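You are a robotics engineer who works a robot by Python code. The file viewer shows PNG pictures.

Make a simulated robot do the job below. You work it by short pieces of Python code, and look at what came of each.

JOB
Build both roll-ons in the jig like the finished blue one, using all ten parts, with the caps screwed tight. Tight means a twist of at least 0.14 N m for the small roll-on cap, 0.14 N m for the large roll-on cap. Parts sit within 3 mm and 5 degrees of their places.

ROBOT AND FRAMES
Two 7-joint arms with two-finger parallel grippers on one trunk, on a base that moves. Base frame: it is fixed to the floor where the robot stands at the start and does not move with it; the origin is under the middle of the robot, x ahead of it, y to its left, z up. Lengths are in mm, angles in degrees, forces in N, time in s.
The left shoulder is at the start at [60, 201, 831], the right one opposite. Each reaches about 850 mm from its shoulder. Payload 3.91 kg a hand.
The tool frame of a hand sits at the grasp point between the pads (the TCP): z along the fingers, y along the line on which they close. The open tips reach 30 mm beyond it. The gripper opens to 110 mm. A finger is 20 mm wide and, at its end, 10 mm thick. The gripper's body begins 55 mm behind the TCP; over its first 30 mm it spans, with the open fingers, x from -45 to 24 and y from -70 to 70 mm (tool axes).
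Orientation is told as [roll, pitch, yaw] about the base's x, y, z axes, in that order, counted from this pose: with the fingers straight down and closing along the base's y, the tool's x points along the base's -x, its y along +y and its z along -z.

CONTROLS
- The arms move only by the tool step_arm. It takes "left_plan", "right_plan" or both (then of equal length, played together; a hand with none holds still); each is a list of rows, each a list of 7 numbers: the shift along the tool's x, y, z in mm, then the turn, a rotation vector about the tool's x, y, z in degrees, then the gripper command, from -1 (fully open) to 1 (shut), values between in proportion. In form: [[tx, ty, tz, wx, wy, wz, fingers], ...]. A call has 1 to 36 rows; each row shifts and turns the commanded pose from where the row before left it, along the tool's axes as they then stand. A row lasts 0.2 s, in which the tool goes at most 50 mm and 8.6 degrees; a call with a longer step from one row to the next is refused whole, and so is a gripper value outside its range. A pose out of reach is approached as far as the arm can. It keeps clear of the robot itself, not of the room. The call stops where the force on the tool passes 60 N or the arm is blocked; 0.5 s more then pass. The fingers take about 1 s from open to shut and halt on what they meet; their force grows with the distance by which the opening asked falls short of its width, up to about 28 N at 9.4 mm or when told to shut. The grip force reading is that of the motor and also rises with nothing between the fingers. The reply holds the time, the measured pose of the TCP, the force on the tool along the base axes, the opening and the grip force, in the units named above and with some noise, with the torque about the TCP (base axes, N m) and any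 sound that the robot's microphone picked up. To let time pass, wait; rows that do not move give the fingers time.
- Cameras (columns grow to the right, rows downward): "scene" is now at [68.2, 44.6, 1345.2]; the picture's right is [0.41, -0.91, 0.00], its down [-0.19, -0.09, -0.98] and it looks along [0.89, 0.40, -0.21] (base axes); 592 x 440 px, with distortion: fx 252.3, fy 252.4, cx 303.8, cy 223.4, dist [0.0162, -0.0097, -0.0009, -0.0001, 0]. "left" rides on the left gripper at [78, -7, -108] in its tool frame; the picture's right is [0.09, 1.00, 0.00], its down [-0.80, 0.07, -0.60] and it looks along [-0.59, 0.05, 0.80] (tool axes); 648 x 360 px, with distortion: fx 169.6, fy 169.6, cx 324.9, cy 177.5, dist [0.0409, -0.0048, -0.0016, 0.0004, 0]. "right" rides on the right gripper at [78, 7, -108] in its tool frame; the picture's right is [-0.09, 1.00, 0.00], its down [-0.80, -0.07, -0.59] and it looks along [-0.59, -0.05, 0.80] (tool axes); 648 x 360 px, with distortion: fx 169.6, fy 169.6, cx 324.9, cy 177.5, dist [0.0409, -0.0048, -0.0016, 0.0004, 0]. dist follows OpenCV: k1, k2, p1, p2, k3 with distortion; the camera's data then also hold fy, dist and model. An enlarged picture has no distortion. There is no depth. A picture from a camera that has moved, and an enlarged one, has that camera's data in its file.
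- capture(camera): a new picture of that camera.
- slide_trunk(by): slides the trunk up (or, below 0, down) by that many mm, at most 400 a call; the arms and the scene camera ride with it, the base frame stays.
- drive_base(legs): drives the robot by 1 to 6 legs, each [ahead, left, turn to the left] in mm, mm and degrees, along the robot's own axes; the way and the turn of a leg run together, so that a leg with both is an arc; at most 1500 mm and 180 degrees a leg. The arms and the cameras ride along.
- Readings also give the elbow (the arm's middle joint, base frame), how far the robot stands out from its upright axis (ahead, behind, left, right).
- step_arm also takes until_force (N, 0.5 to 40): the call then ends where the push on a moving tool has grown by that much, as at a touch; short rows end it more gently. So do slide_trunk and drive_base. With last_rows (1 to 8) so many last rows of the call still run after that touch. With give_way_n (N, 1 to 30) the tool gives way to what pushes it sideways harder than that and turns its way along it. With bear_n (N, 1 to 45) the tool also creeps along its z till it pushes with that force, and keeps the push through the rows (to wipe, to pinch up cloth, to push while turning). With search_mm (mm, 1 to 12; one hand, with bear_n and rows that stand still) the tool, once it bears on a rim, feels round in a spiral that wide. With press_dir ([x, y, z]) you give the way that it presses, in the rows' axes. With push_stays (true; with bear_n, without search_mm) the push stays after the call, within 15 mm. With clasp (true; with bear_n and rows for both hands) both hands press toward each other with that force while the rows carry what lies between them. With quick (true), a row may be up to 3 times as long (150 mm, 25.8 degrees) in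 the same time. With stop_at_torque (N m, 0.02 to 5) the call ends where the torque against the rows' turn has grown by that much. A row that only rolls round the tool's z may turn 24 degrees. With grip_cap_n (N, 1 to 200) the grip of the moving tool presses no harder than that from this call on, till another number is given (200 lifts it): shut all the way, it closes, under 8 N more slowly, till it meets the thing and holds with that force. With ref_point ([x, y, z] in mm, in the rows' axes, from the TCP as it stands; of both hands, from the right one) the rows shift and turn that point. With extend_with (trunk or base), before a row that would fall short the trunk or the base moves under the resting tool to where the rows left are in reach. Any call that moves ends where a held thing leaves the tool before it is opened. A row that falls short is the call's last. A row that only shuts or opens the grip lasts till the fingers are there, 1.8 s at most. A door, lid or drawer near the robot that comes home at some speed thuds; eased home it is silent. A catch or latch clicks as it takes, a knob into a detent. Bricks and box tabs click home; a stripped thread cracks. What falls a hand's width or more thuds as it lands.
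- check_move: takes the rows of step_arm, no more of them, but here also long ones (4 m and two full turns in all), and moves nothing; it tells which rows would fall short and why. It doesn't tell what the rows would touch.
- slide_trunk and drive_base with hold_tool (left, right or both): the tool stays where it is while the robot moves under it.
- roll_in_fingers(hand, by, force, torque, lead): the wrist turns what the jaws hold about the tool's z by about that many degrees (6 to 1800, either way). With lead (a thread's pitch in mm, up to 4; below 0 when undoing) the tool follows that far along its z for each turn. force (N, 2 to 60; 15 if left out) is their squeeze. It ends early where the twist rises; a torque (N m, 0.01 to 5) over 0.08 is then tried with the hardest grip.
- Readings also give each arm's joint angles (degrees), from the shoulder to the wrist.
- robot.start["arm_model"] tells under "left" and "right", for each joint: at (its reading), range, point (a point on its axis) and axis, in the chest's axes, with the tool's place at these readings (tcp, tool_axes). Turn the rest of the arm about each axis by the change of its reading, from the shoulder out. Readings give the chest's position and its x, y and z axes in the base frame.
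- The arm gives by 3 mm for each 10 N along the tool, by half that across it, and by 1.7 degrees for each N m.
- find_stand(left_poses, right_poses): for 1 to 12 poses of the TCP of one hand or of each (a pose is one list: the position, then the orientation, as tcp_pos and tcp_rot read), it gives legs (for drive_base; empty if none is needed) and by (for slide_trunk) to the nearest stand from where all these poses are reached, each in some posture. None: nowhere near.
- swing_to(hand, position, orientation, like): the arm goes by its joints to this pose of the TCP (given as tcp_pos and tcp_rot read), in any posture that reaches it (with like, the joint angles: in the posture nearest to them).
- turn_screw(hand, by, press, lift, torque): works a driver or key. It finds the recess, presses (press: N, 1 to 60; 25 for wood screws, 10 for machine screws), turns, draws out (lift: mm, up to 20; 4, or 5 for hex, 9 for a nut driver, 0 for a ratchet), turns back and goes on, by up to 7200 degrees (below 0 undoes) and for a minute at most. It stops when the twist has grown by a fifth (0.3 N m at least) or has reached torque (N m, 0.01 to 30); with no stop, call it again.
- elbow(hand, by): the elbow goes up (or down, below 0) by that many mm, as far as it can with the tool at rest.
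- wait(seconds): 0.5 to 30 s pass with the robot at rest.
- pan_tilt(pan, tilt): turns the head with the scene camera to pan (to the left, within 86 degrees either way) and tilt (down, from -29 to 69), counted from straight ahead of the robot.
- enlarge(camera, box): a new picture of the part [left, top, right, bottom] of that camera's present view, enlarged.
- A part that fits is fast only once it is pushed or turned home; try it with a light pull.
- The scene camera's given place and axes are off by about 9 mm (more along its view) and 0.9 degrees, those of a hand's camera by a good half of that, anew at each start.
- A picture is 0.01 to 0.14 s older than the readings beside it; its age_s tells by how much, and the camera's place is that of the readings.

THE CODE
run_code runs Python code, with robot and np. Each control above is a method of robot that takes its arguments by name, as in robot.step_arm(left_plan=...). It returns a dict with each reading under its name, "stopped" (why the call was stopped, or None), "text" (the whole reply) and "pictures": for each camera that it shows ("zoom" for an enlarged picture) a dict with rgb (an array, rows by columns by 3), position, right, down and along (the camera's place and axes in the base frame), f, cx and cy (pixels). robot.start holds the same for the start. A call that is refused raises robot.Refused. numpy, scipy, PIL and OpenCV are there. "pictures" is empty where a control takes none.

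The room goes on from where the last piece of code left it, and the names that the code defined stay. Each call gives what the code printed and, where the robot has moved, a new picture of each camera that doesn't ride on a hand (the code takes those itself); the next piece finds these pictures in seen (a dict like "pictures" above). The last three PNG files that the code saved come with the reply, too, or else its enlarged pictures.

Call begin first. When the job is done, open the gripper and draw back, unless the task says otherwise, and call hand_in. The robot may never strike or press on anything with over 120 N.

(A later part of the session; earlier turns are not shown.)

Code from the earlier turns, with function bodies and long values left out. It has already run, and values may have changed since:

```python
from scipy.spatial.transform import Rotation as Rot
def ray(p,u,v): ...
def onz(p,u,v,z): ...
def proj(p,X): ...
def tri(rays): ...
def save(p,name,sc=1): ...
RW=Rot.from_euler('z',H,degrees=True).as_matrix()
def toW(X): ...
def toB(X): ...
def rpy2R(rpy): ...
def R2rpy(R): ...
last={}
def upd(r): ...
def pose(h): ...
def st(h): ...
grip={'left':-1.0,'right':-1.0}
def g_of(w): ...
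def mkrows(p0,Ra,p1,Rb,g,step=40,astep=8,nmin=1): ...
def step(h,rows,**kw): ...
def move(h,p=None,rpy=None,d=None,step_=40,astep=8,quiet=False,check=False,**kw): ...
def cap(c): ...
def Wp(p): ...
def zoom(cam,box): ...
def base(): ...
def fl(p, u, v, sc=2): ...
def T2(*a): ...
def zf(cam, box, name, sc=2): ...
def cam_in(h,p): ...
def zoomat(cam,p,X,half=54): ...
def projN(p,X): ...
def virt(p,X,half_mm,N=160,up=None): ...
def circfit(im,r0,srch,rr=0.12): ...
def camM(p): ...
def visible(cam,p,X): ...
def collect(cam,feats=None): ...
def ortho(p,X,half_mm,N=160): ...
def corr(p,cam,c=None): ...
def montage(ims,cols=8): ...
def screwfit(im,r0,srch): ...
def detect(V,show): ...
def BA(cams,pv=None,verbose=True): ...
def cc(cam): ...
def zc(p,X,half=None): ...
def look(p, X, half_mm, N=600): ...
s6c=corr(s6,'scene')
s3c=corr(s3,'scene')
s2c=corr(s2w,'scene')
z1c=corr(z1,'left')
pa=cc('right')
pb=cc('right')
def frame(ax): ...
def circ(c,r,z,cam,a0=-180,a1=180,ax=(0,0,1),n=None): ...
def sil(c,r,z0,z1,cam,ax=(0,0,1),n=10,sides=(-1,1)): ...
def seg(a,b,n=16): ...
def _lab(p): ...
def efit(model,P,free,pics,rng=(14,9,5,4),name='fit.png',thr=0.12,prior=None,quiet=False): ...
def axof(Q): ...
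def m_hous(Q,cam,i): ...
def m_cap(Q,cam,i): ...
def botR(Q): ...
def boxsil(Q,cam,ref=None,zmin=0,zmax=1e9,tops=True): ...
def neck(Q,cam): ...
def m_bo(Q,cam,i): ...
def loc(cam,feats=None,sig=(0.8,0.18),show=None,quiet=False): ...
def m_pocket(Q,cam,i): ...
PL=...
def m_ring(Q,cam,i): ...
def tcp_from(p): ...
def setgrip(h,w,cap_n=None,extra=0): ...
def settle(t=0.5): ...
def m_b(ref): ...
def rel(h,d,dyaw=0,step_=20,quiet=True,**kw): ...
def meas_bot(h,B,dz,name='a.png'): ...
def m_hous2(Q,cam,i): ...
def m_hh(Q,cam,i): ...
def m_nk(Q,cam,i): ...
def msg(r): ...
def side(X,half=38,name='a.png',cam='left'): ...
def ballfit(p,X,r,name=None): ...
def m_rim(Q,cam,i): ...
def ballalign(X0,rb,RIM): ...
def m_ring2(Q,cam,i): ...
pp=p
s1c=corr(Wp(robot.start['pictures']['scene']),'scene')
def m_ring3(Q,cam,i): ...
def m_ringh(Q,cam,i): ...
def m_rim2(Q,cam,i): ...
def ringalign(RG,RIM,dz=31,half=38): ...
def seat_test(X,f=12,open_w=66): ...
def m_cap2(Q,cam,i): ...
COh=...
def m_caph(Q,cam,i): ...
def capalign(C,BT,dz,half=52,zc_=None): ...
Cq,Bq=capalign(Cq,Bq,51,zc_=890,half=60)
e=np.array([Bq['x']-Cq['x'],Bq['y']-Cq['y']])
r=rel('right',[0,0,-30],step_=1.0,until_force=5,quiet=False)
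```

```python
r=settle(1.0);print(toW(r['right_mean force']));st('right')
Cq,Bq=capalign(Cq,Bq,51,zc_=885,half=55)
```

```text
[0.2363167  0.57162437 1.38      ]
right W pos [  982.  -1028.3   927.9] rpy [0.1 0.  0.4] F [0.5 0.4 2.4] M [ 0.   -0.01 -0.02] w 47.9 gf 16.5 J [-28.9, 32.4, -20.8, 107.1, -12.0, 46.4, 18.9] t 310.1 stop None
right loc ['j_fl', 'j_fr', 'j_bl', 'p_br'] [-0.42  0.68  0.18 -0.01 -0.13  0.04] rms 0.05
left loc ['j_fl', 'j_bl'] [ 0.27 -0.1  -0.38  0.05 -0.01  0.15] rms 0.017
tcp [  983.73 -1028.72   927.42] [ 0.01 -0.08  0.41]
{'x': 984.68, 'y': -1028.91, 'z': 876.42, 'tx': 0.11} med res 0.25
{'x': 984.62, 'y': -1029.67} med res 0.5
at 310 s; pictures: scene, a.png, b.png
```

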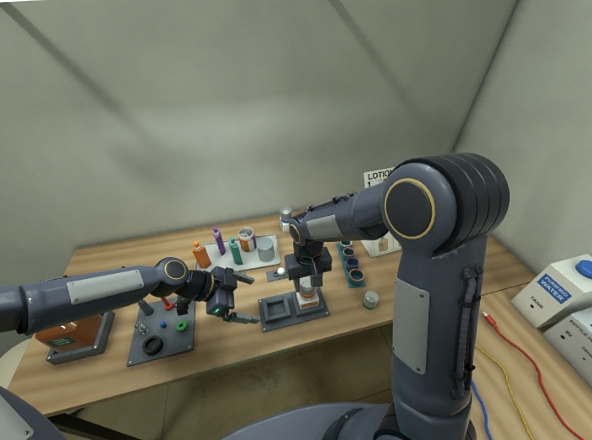

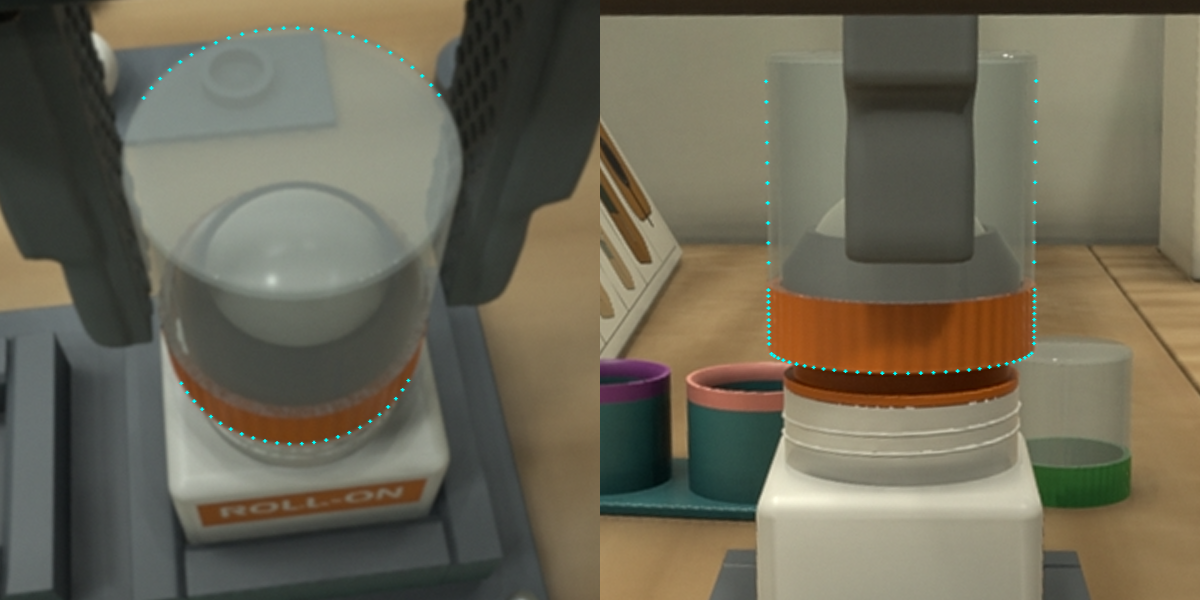

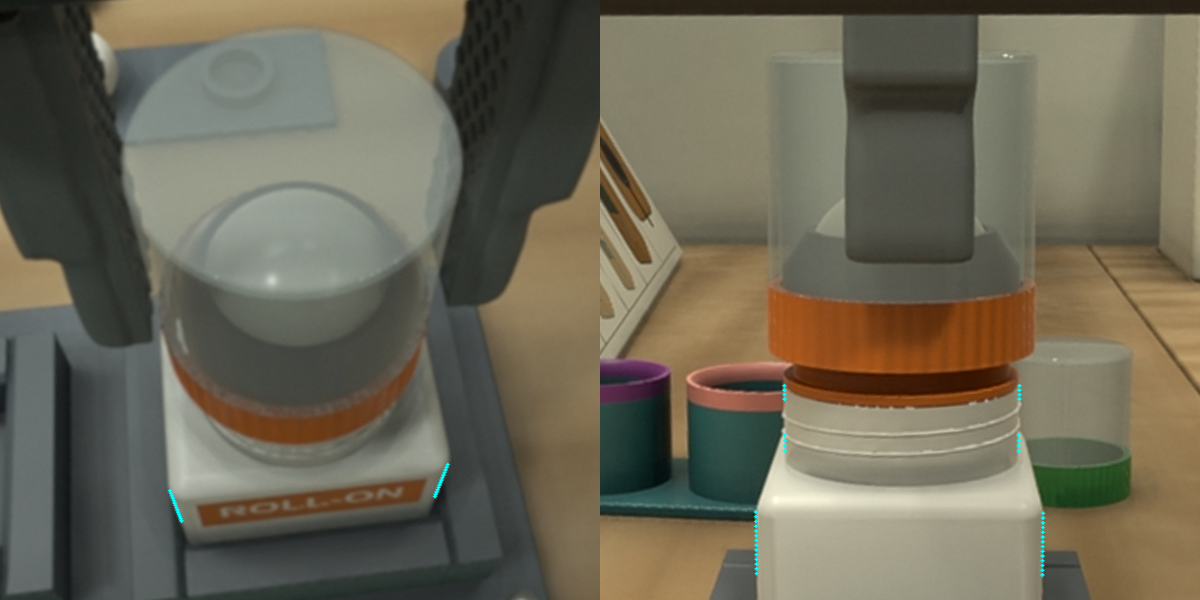

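```python
rel('right',[0.3,-1.1,0]);settle()
r=rel('right',[0,0,-20],step_=1.0,until_force=5,quiet=False);msg(r)
Cq,Bq=capalign(Cq,Bq,51,zc_=885,half=55)
```

```text
STOPPED stopped in row 17 (right hand): the force on the tool changed by as much as was asked; the commanded pose now lies on the row's line, as far along as the tool got
right W pos [  983.5 -1029.4   913.9] rpy [ 0.1 -0.1  0.4] F [-0.4  0.3 -1.1] M [0.01 0.01 0.01] w 47.9 gf 16.6 J [-27.9, 34.1, -20.6, 107.6, -11.9, 44.1, 18.6] t 315.0 stop stopped in row 17 (right hand): the force on the tool changed by as much as was asked; the commanded pose now lies on the row's line, as far along as the tool got
MSG: ["stopped in row 17 (right hand): the force on the tool changed by as much as was asked; the commanded pose now lies on the row's line, as far along as the tool got"]
right loc ['j_fl', 'j_fr', 'p_br'] [ 0.66  0.27  0.39  0.11 -0.15 -0.15] rms 0.017
left loc ['j_fl', 'j_bl'] [ 0.27 -0.08 -0.46  0.05 -0.01  0.14] rms 0.018
tcp [  984.48 -1029.24   913.73] [ 0.03 -0.03  0.39]
{'x': 985.37, 'y': -1029.39, 'z': 862.66, 'tx': 0.27} med res 0.23
{'x': 985.26, 'y': -1029.52} med res 0.48
at 315 s; pictures: scene, a.png, b.png
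```

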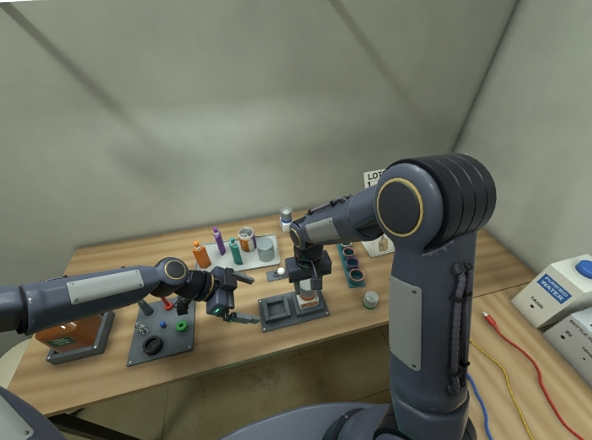

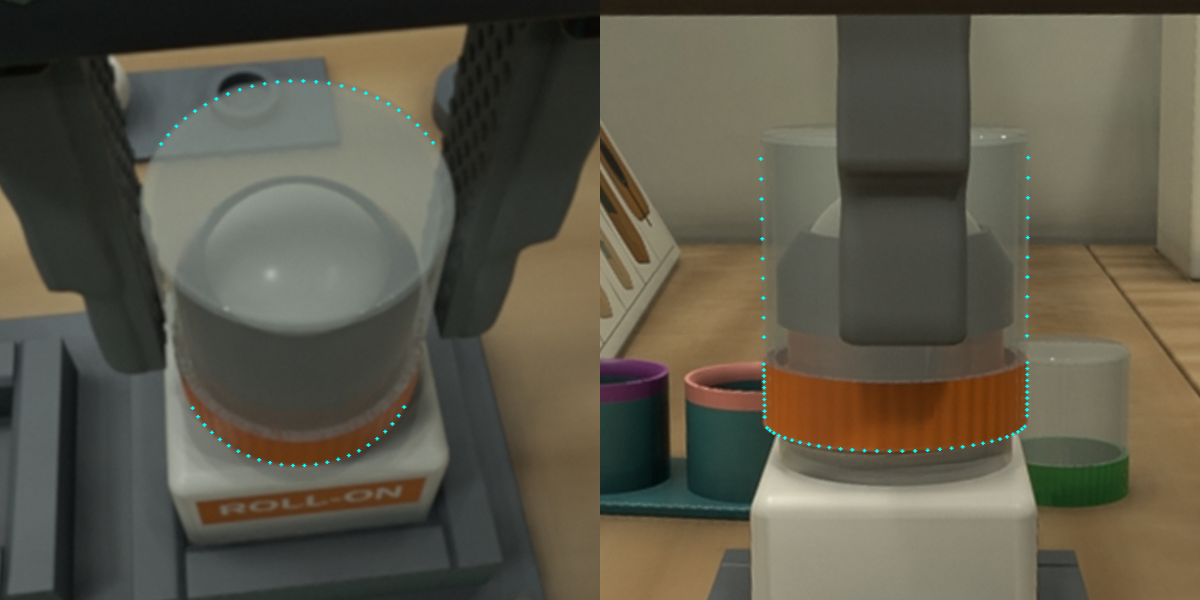

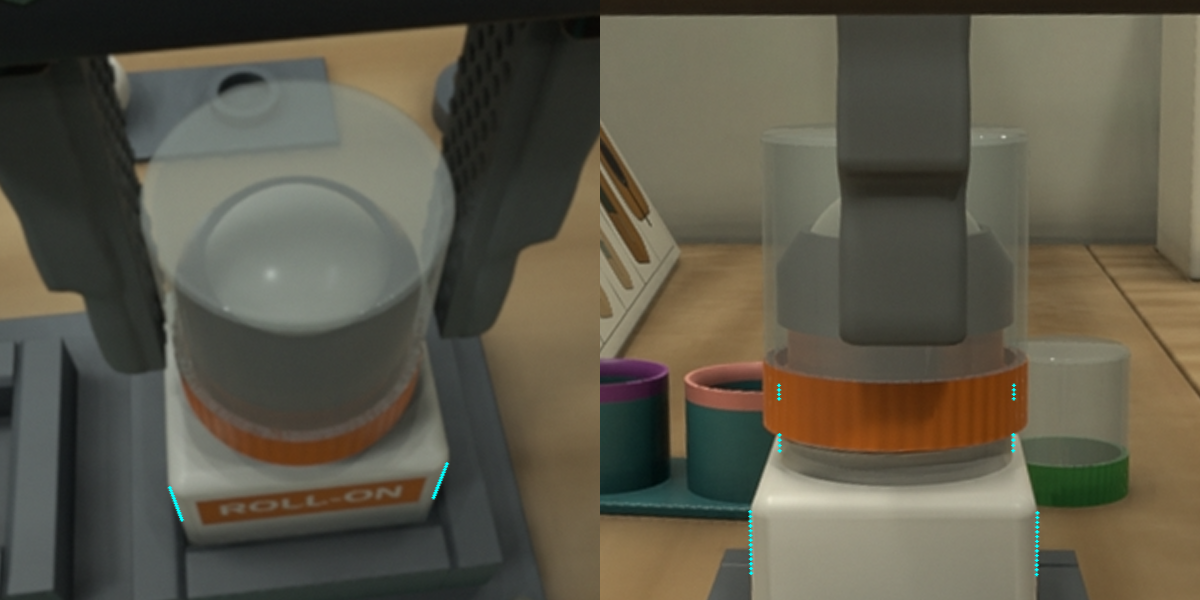

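```python
def tz(n=1.0):
    r=settle(n);return r['right_moment'][2]
def turn(deg,per=3.0,torque=0.15,bear=4,ref=(-0.9,0,0)):
    n=int(np.ceil(abs(deg)/per));kw=dict(stop_at_torque=torque,ref_point=list(ref))
    if bear: kw['bear_n']=bear
    r=step('right',[[0,0,0,0,0,deg/n,1]]*n,**kw);msg(r);st('right');return r
for i in range(3):
    r=turn(45)
    if r['stopped']: break
v=side([985,-1030,875],45,'c.png')
```

```text
right W pos [  983.2 -1028.8   912.5] rpy [  0.2  -0.2 -44.4] F [-0.5  0.6  3.7] M [-0.02  0.02  0.02] w 47.9 gf 16.8 J [-36.3, 36.6, -31.9, 107.6, -2.0, 43.1, 55.1] t 318.3 stop None
right W pos [  984.3 -1027.9   913.2] rpy [  0.2  -0.2 -89.6] F [-0.6  0.3  4. ] M [-0.05 -0.02  0.01] w 47.9 gf 16.3 J [-44.4, 40.7, -43.3, 107.4, 9.6, 43.7, 90.4] t 321.7 stop None
right W pos [  985.3 -1028.8   911.7] rpy [ 2.000e-01 -1.000e-01 -1.345e+02] F [1.1 1.  2.3] M [-0.02 -0.06  0.04] w 47.9 gf 16.4 J [-51.2, 46.3, -54.3, 107.3, 22.4, 45.9, 124.6] t 325.0 stop None
at 325 s; pictures: scene, c.png
```

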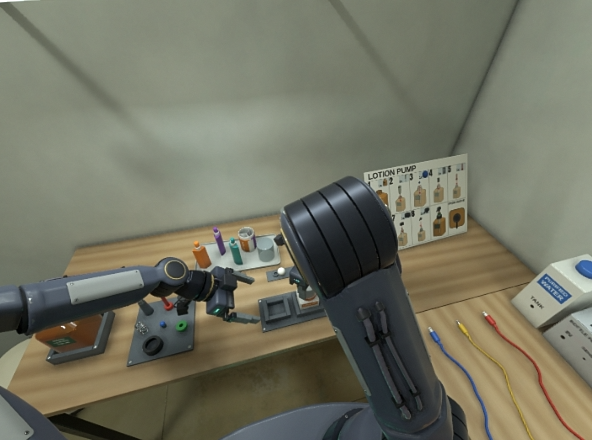

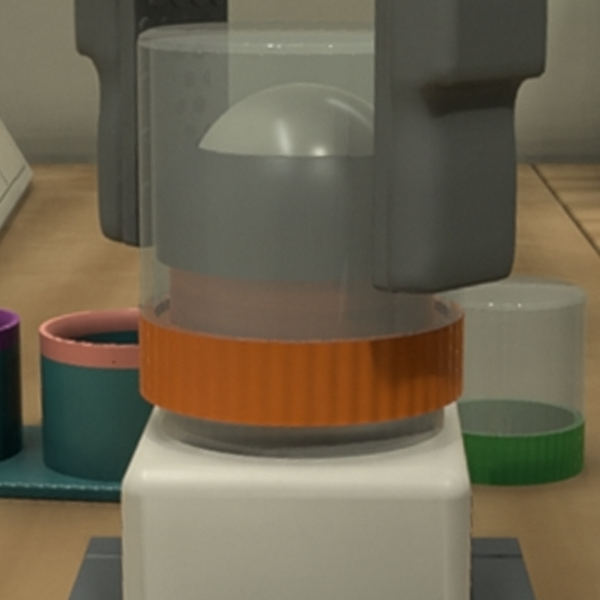

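```python
def capz(C,X,name='c.png',h=45):
    pl=loc('left',quiet=True);v=look(pl,X,h)
    m=lambda Q,cam,i: sil([Q['x'],Q['y'],Q['z']],Q['rb'],1,Q['hb']-1,cam,axof(Q))+[circ([Q['x'],Q['y'],Q['z']],Q['rb'],0,cam,-75,75,axof(Q)),circ([Q['x'],Q['y'],Q['z']],Q['rb'],Q['hb'],cam,-50,50,axof(Q))]
    return efit(m,C,['x','z','tx'],[v],rng=(20,12,8,5),name=name)
Cq=capz(Cq,[985,-1030,875])
setgrip('right',64)
step('right',[[-0.9,0,-1,0,0,0,grip['right']]]+[[0,0,0,0,0,-15,grip['right']]]*9);settle();st('right')
def centre_on(C,dz):
    pr=loc('right',quiet=True);T,R=tcp_from(pr);v=look(pr,[C['x'],C['y'],C['z']+25],45)
    C2=efit(m_cap2,C,['x','y'],[v],rng=(14,9,5),name='a.png');print('tcp',T.round(2),R2rpy(R).round(2));return C2,T
C2,T=centre_on(Cq,51)
```

```text
{'x': 985.07, 'z': 861.32, 'tx': -0.31} med res 0.24
right W pos [  985.2 -1028.2   912.2] rpy [   0.2    0.  -134.6] F [ 0.   0.9 -0.3] M [-0.02 -0.    0.01] w 64.1 gf 0.0 J [-51.1, 46.3, -54.3, 107.4, 22.5, 45.8, 124.6] t 325.8 stop None
right W pos [  985.3 -1028.9   913.7] rpy [0.2 0.  0.1] F [-0.  -0.4  0. ] M [ 0.04 -0.    0.02] w 64.1 gf 0.1 J [-27.2, 34.2, -19.9, 107.5, -12.3, 44.0, 18.9] t 328.8 stop None
{'x': 985.11, 'y': -1030.09} med res 0.5
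tcp [  985.28 -1029.88   912.42] [0.15 0.07 0.26]
at 329 s; pictures: scene, c.png, a.png
```

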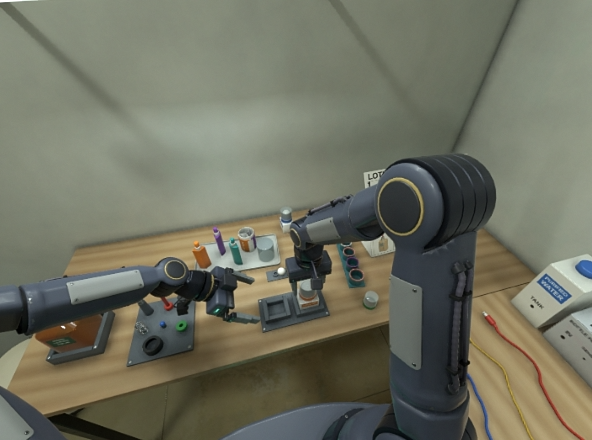

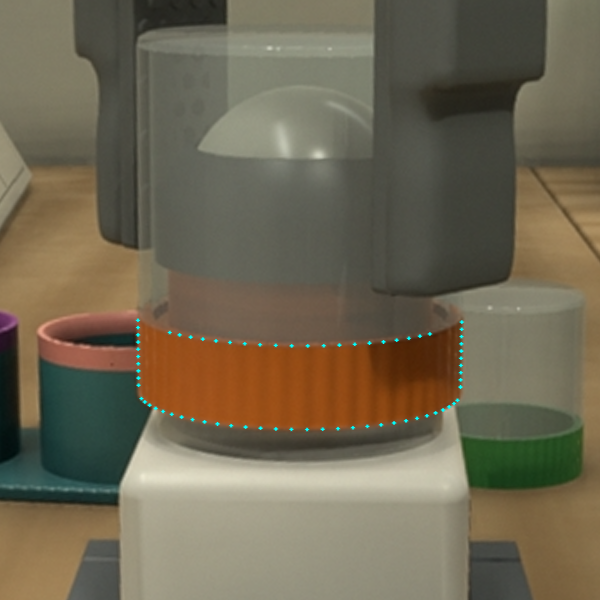

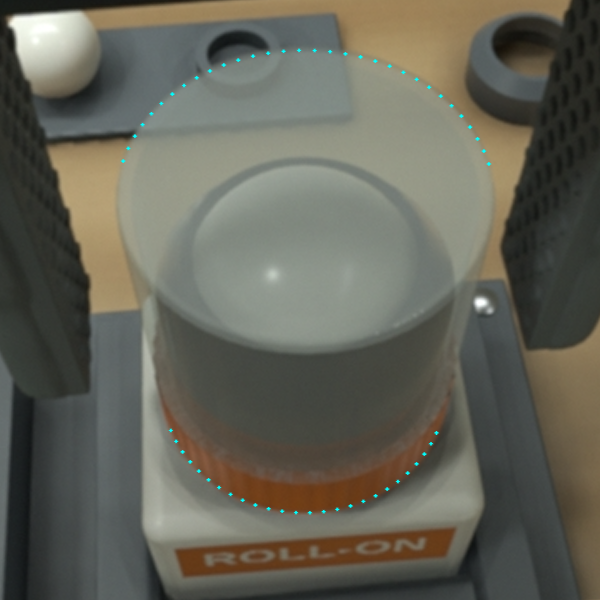

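```python
step('right',[[0,0,0,0,0,-15,grip['right']]]*6)
setgrip('right',0,cap_n=20,extra=1)
for i in range(5):
    r=turn(45,ref=(0,0,0))
    if r['stopped']: break
Cq=capz(Cq,[985,-1030,875])
```

```text
right W pos [  985.5 -1029.2   911.8] rpy [ 0.3  0.  90.3] F [ 0.4 -0.9  2.4] M [ 0.02  0.04 -0.01] w 48.1 gf 16.3 J [-10.2, 32.9, 2.3, 107.2, -28.4, 48.0, -57.5] t 332.1 stop None
right W pos [  985.8 -1029.5   911.3] rpy [ 0.1 -0.2 45.4] F [ 1.  -0.7  4.8] M [-0.01  0.02  0.01] w 48.1 gf 16.1 J [-18.0, 33.1, -8.0, 107.4, -21.4, 45.6, -18.6] t 335.5 stop None
right W pos [  985.  -1029.6   911. ] rpy [ 0.1 -0.3  0.5] F [0.6 0.5 4.5] M [ 0.05 -0.06  0.05] w 48.1 gf 16.1 J [-26.5, 34.3, -19.0, 107.5, -13.2, 43.9, 19.5] t 338.8 stop None
right W pos [  984.7 -1029.8   910.5] rpy [  0.3  -0.3 -44.5] F [ 1.4 -2.1  4.8] M [-0.15  0.01  0.03] w 48.1 gf 16.4 J [-35.0, 36.6, -30.3, 107.6, -3.4, 42.8, 56.2] t 342.1 stop None
right W pos [  983.6 -1029.2   909.4] rpy [  0.2   0.  -89.4] F [ 0.7 -1.3  1.3] M [-0.2   0.01  0.03] w 48.1 gf 16.3 J [-43.1, 40.3, -41.8, 107.6, 8.2, 43.1, 91.4] t 345.4 stop None
right W pos [  983.5 -1028.9   908.9] rpy [ 3.000e-01  1.000e-01 -1.349e+02] F [-0.2 -3.1  4.9] M [-0.17  0.    0.01] w 48.1 gf 16.3 J [-50.3, 45.8, -52.9, 107.6, 21.2, 45.0, 125.9] t 348.8 stop None
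{'x': 985.25, 'z': 858.52, 'tx': -0.11} med res 0.21
at 349 s; pictures: scene, c.png
```

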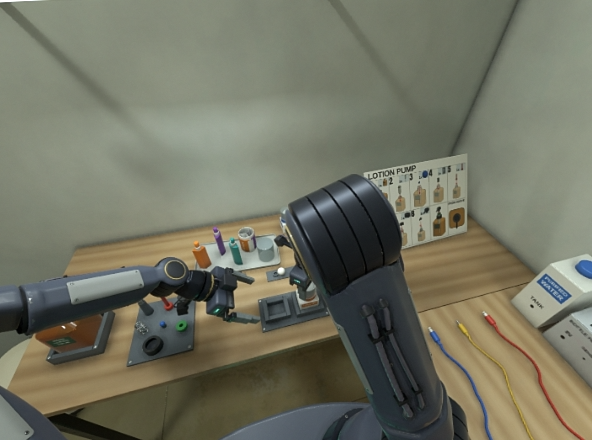

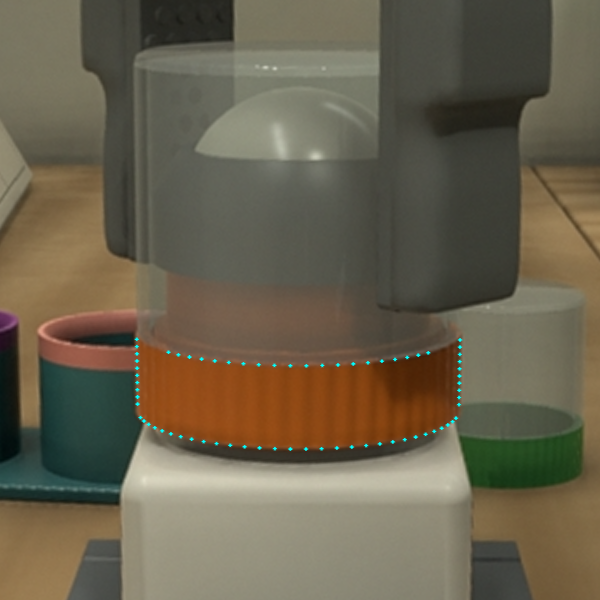

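```python
setgrip('right',64)
step('right',[[0,0,-1,0,0,0,grip['right']]]+[[0,0,0,0,0,-15,grip['right']]]*9);settle();st('right')
C2,T=centre_on(Cq,51)
rel('right',[PL['x']-T[0],PL['y']-T[1],0]);settle()
step('right',[[0,0,0,0,0,-15,grip['right']]]*5)
setgrip('right',0,cap_n=22,extra=1)
for i in range(6):
    r=turn(30,per=1.5,ref=(0,0,0),torque=0.15,bear=3)
    if r['stopped'] or r['right_moment'][2]>0.13: break
print([tz(0.5) for i in range(6)])
Cq=capz(Cq,[985,-1030,875])
```

```text
right W pos [  983.6 -1028.7   909.1] rpy [ 2.00e-01 -1.00e-01 -1.35e+02] F [-0.5 -0.4 -0.7] M [ 0.01 -0.01  0.01] w 64.0 gf 0.0 J [-50.4, 45.8, -53.0, 107.5, 21.2, 45.3, 126.0] t 349.8 stop None
right W pos [  983.6 -1029.    910.5] rpy [-0.  -0.1  0.3] F [ 0.4 -0.5 -0.4] M [-0.04 -0.02 -0.03] w 64.0 gf 0.0 J [-26.2, 34.4, -18.6, 107.5, -13.5, 43.9, 20.0] t 352.9 stop None
{'x': 985.1, 'y': -1029.52} med res 0.55
tcp [  985.3  -1029.43   909.81] [0.02 0.21 0.32]
right W pos [  984.9 -1030.5   908.8] rpy [ 0.2  0.  75.4] F [ 0.1 -0.7  2.3] M [-0.03  0.    0.03] w 48.3 gf 21.8 J [-11.6, 33.1, 0.1, 107.5, -27.2, 47.0, -43.9] t 356.7 stop None
right W pos [  984.5 -1030.3   908.4] rpy [ 0.1 -0.1 45.3] F [ 0.5 -0.6  3.3] M [ 0.08 -0.03  0.03] w 48.3 gf 22.3 J [-17.1, 33.3, -7.0, 107.6, -22.4, 45.4, -17.7] t 361.0 stop None
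right W pos [  984.3 -1030.1   909.4] rpy [ 0.3  0.1 15.3] F [-1.6  1.3  2.2] M [0.06 0.03 0.02] w 48.3 gf 21.9 J [-22.4, 33.8, -14.0, 107.5, -16.7, 44.4, 7.5] t 365.4 stop None
right W pos [  984.1 -1029.7   909. ] rpy [  0.4   0.  -14.6] F [-0.1  0.8  4.5] M [ 0.02 -0.02  0.04] w 48.3 gf 21.5 J [-28.1, 34.8, -21.4, 107.8, -10.8, 43.1, 32.4] t 369.8 stop None
right W pos [  984.3 -1030.    907.8] rpy [  0.3   0.2 -44.6] F [-0.6  1.3  5.2] M [0.02 0.   0.01] w 48.3 gf 22.1 J [-33.7, 36.5, -29.0, 107.7, -4.0, 42.5, 56.6] t 374.1 stop None
right W pos [  984.8 -1030.1   907.7] rpy [ -0.1   0.4 -74.7] F [-0.4  1.4  3.3] M [ 0.03 -0.    0.03] w 48.3 gf 21.3 J [-39.1, 38.7, -36.6, 107.5, 3.7, 42.8, 80.1] t 378.5 stop None
MSG: ['stopped in row 13 (right hand): the torque grew by the amount asked; the commanded pose is now the measured one']
right W pos [  984.4 -1029.9   907.7] rpy [  0.4   0.4 -93. ] F [0.9 1.5 0.6] M [ 0.09 -0.07  0.01] w 48.3 gf 22.1 J [-42.6, 40.2, -41.4, 108.0, 8.6, 42.4, 94.3] t 383.9 stop stopped in row 13 (right hand): the torque grew by the amount asked; the commanded pose is now the measured one
[0.01, 0.07, 0.05, 0.04, 0.02, -0.01]
{'x': 984.92, 'z': 857.77, 'tx': -0.33} med res 0.26
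at 387 s; pictures: scene, a.png, c.png
```

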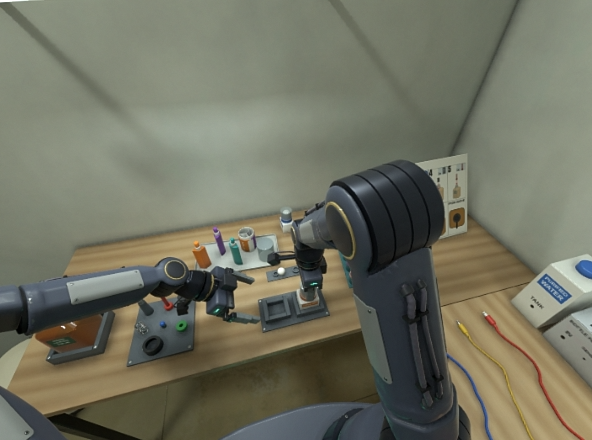

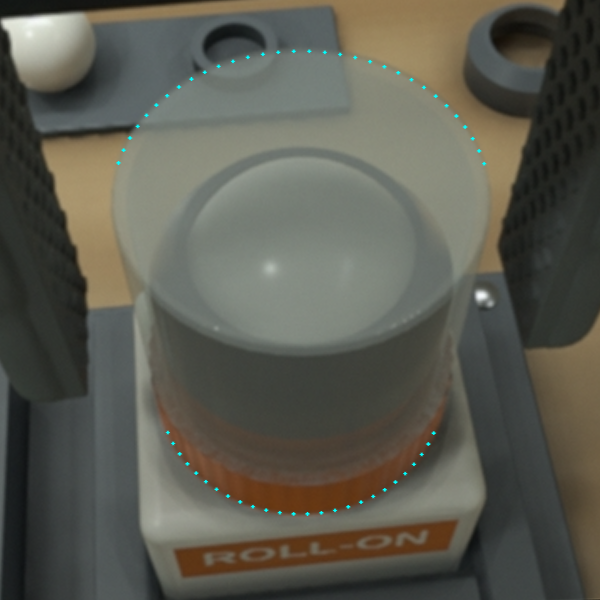

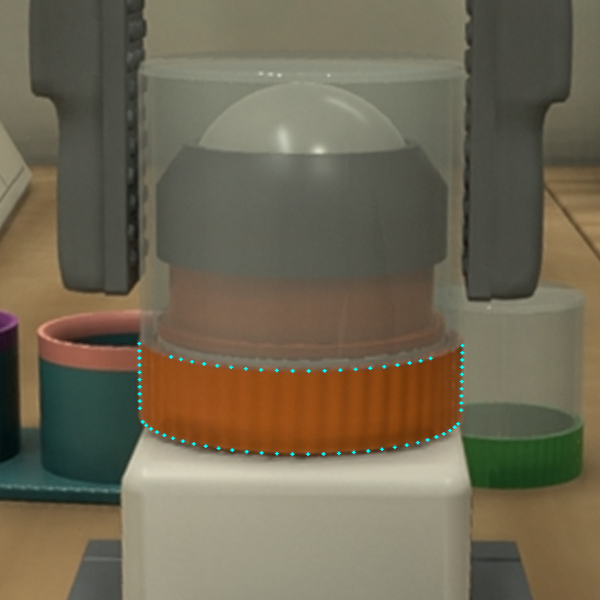

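```python
def tzm(n=4): return float(np.mean([tz(0.5) for i in range(n)]))
def creep(target=0.21,da=0.5,nmax=24):
    for i in range(nmax):
        r=step('right',[[0,0,0,0,0,da,1]]);msg(r)
        m=tzm(3);print(i,round(R2rpy(pose('right')[1])[2],1),round(m,3),end=' | ')
        if m>target:
            m=tzm(8);print('held',round(m,3))
            if m>target-0.015: break
creep();st('right')
```

```text
0 -93.3 0.093 | 1 -93.6 0.193 | 2 -94.0 0.177 | 3 -94.7 0.16 | 4 -95.0 0.187 | 5 -95.7 0.2 | 6 -96.3 0.197 | 7 -96.3 0.203 | 8 -97.3 0.217 | held 0.206
right W pos [  985.7 -1028.8   908.9] rpy [  0.4   0.4 -97.3] F [0.9 1.  0.6] M [ 0.04 -0.05  0.22] w 48.3 gf 22.4 J [-43.5, 40.7, -42.6, 108.0, 9.7, 42.4, 97.7] t 407.9 stop None
at 408 s; pictures: scene
```

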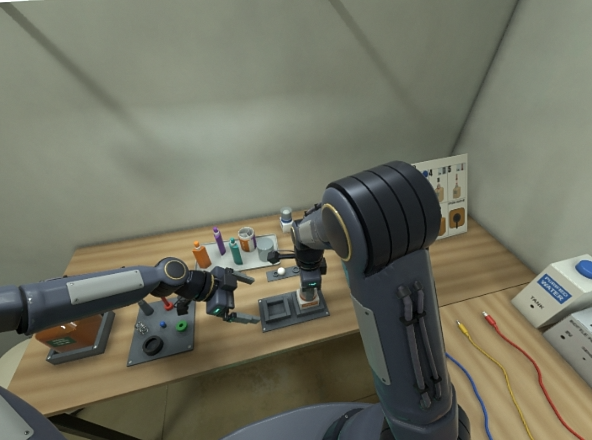

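```python
for i in range(2):
    r=step('right',[[0,0,0,0,0,0.75,1]]);msg(r);print(tzm(8))
r=setgrip('right',66);msg(r);print('free',tzm(6))
rel('right',[0,0,70],step_=15)
Cq=capz(Cq,[985,-1030,865],h=62)
move('right',[985,-1100,1010],[0,0,0])
```

```text
0.21000000000000002
0.22
right W pos [  986.4 -1029.3   908.5] rpy [  0.1   0.4 -98.8] F [ 1.   0.4 -0.6] M [-0.03  0.    0.  ] w 66.5 gf 0.0 J [-43.4, 41.0, -42.8, 107.7, 10.3, 42.9, 98.8] t 417.8 stop None
free -0.005
{'x': 985.2, 'z': 856.79, 'tx': -0.01} med res 0.29
right W pos [  985.5 -1101.   1007.7] rpy [-0.1  0.1 -0.2] F [0.3 0.3 0.6] M [-0.    0.01 -0.02] w 66.5 gf 0.1 J [-28.5, 20.9, -27.0, 101.9, -12.3, 60.8, 9.2] t 425.5 stop None
at 426 s; pictures: scene, c.png
```

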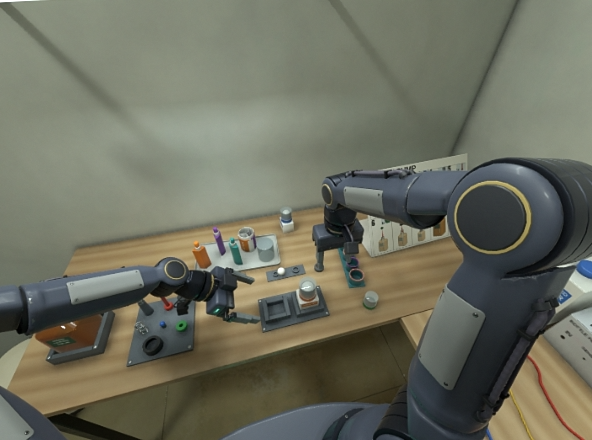

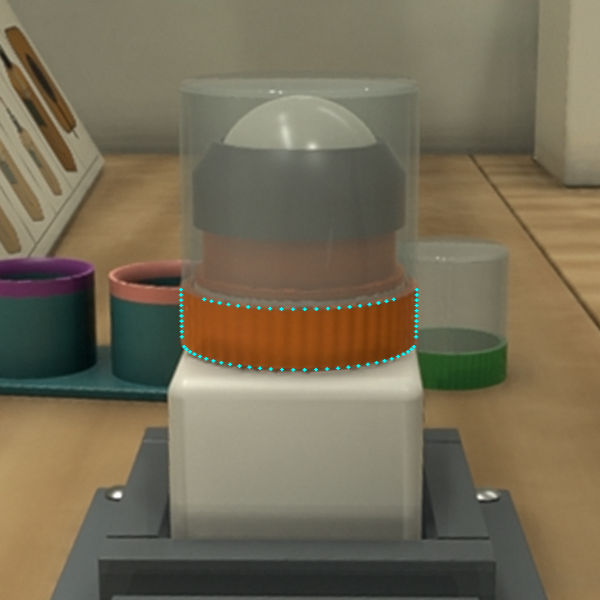

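```python
AM=robot.start['arm_model']
def fk(h,q):
    m=AM[h];R=np.eye(3);t=np.zeros(3);pts=[];axs=[];Rs=[]
    for i in range(7):
        p=R@np.array(m['point'][i])+t;a=R@np.array(m['axis'][i]);a/=np.linalg.norm(a)
        Q=Rot.from_rotvec(a*np.radians(q[i]-m['at'][i])).as_matrix()
        R=Q@R;t=Q@(t-p)+p;pts.append(p);axs.append(a);Rs.append(R)
    return np.array(pts),np.array(axs),R@np.array(m['tcp'])+t,R@np.array(m['tool_axes']).T
def chestW():
    return toW(last['chest position']),RW.T@np.array(last['chest axes']).T
def fkW(h,q,ch=None):
    c,C=ch or chestW();P,A,t,R=fk(h,q);return P@C.T+c,A@C.T,C@t+c,C@R
for h in('left','right'):
    P,A,t,R=fkW(h,last[h+'_joint angles']);print(h,t.round(1),pose(h)[0].round(1),R2rpy(R).round(1),P[3].round(),toW(last[h+'_elbow']).round())
# room corner
rows=[];b=[]
for p,uvs in[(s1c,[(293,20),(295,190)]),(s2c,[(358,5),(350,100)]),(s3c,[(503,5),(456,145)]),(s6c,[(515,10),(458,143)]),(z1c,[fl(z1c,501,80),fl(z1c,487,300)])]:
    for u,v in uvs:
        o,d=ray(p,u,v);n=np.array([-d[1],d[0]]);n/=np.linalg.norm(n);rows.append(n);b.append(n@o[:2])
x=np.linalg.lstsq(np.array(rows),np.array(b),rcond=None)[0];print('corner',x,(np.array(rows)@x-b).round())
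move('left',[950,-760,1020],[0,-45,-90],quiet=True)
move('left',[900,-650,1060],[0,0,-90])
move('right',[950,-1050,1100],[0,-50,90]);settle()
q=cc('right');save(q['rgb'][::-1,::-1],'a.png',2)
vh=look(q,[900,-650,1190],220,800);save(vh,'b.png')
s8=cc('scene');vh2=look(s8,[900,-650,1190],220,800);save(vh2,'c.png')
```

```text
left [ 986.4 -863.3  913.9] [ 986.4 -860.6  913.6] [ -0.2 -44.9 -90. ] [ 833. -507. 1230.] [ 830. -507. 1231.]
right [  985.7 -1102.3  1009. ] [  985.5 -1101.   1007.7] [ 0.1 -0.1 -0.2] [  716. -1145.  1366.] [  716. -1144.  1367.]
corner [ 1420.12137545 -1816.93440503] [-2.  1. -1.  9. -7.  3. -2.  1. -3.  1.]
left W pos [ 899.3 -650.8 1058.8] rpy [ -0.2  -0.2 -89.7] F [-0.  -0.3  0.1] M [-0.01 -0.04  0.02] w 109.5 gf 0.1 J [43.1, 1.6, 51.8, 112.3, -22.1, 71.4, -72.8] t 429.0 stop None
right W pos [  949.2 -1050.6  1099.6] rpy [ -0.6 -50.   90.5] F [ 0.  -0.6 -0.3] M [-0.04  0.01  0.02] w 66.5 gf 0.1 J [-3.9, 9.8, -13.5, 103.4, 33.0, 75.3, -110.9] t 432.0 stop None
at 433 s; pictures: scene, a.png, b.png, c.png
```

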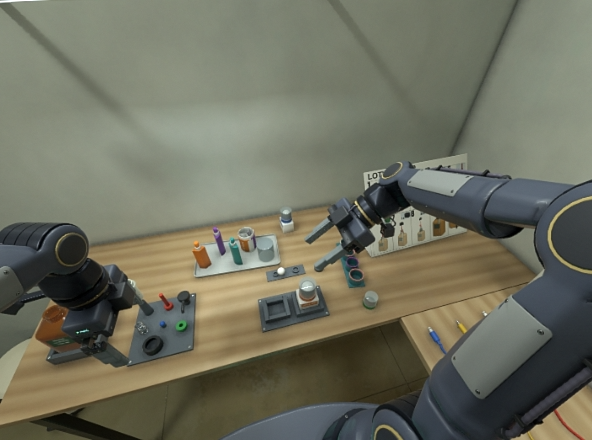

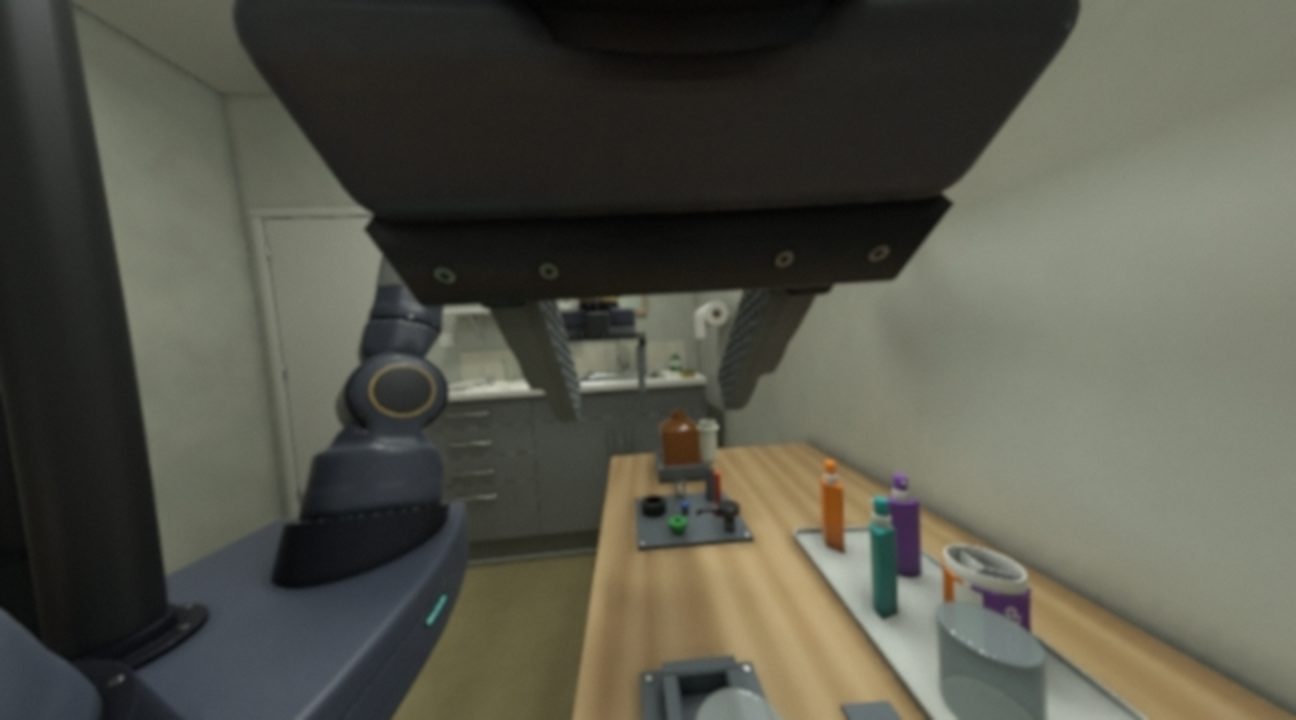

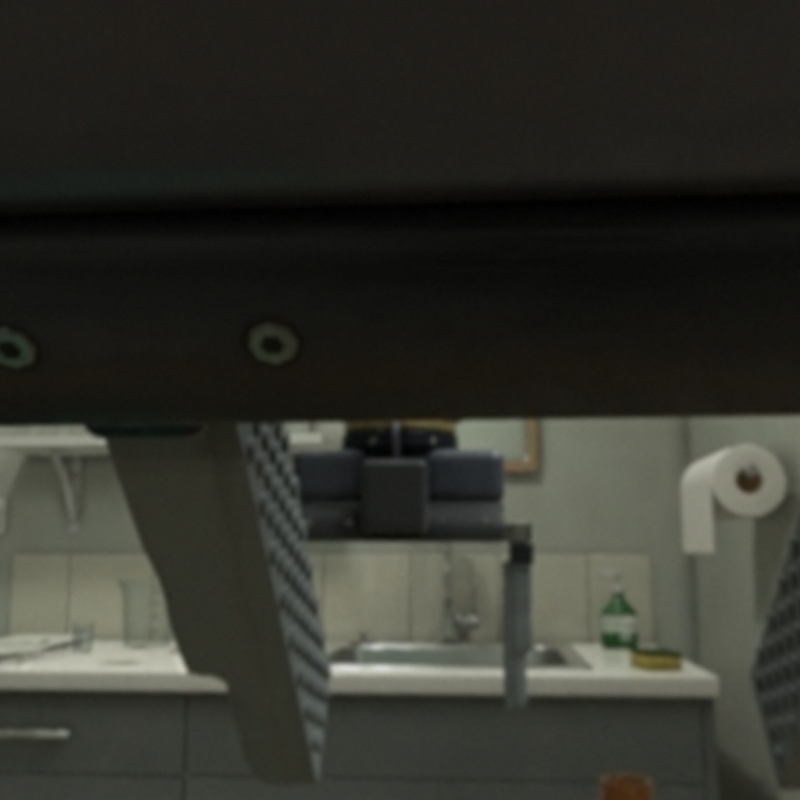

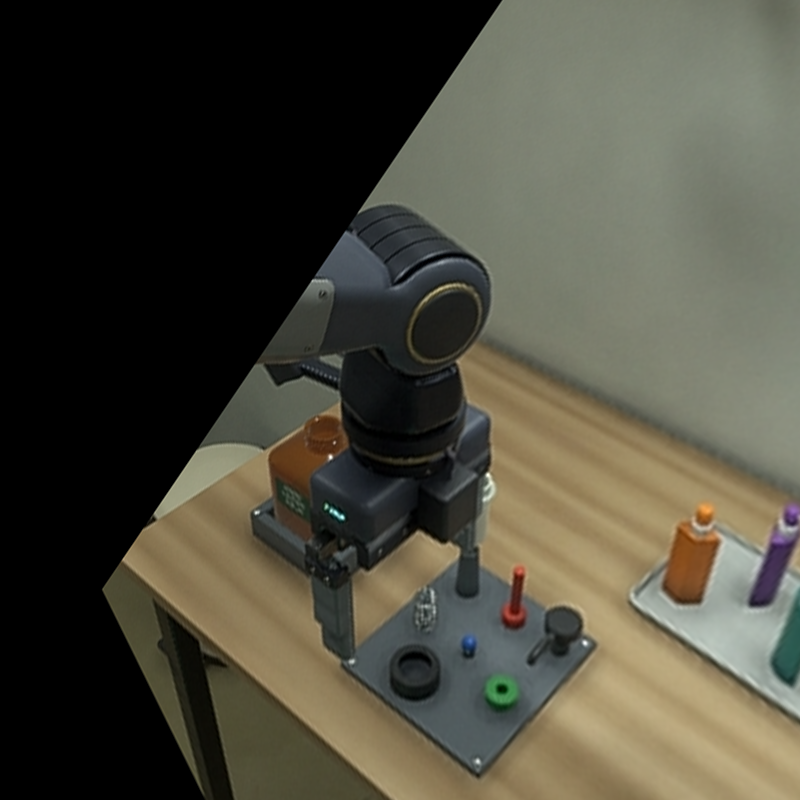

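```python
move('right',[950,-1080,1060],[0,0,0],quiet=True)
move('right',[880,-1050,1100],[0,0,0],quiet=True)
upd(robot.pan_tilt(pan=-35,tilt=35))
move('right',[800,-950,1060],[0,0,0]);settle()
s9=cc('scene');save(s9,'a.png',2)
for nm,(u,vv) in dict(s1=(938,494),s2=(1243,459),foot=(823,492)).items(): print(nm,onz(pp,*fl(pp,u,vv),802).round())
def ony(p,u,v,y):
    o,d=ray(p,u,v);return o+d*(y-o[1])/d[1]
print('sup top',ony(z1c,*fl(z1c,686,240),-1382),'sup bot',onz(z1c,*fl(z1c,862,637),802))
print('cardBL',onz(pa,*fl(pa,428,420),800.3),onz(pb,*fl(pb,436,544),800.3))
print('card far', onz(z1c,*fl(z1c,898,410),800.3))
zz=zc(s9,[1200,-1520,930],90);save(zz,'b.png',2)
```

```text
right W pos [ 798.8 -951.8 1061. ] rpy [ 0.3 -0.1  0.1] F [-1.1 -0.5 -0.3] M [-0.    0.02  0.  ] w 66.5 gf 0.1 J [-41.6, 3.9, 5.4, 121.5, -14.7, 69.9, 53.7] t 439.0 stop None
s1 [ 1282. -1379.   802.]
s2 [ 1294. -1628.   802.]
foot [ 1288. -1294.   802.]
sup top [ 1229.45955782 -1382.           987.0818649 ] sup bot [ 1122.89258694 -1388.06226423   802.        ]
cardBL [ 1097.88292937 -1305.80042594   800.3       ] [ 1098.48803519 -1304.67409324   800.3       ]
card far [ 1116.9838018  -1733.98588232   800.3       ]
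at 440 s; pictures: scene, a.png, b.png
```

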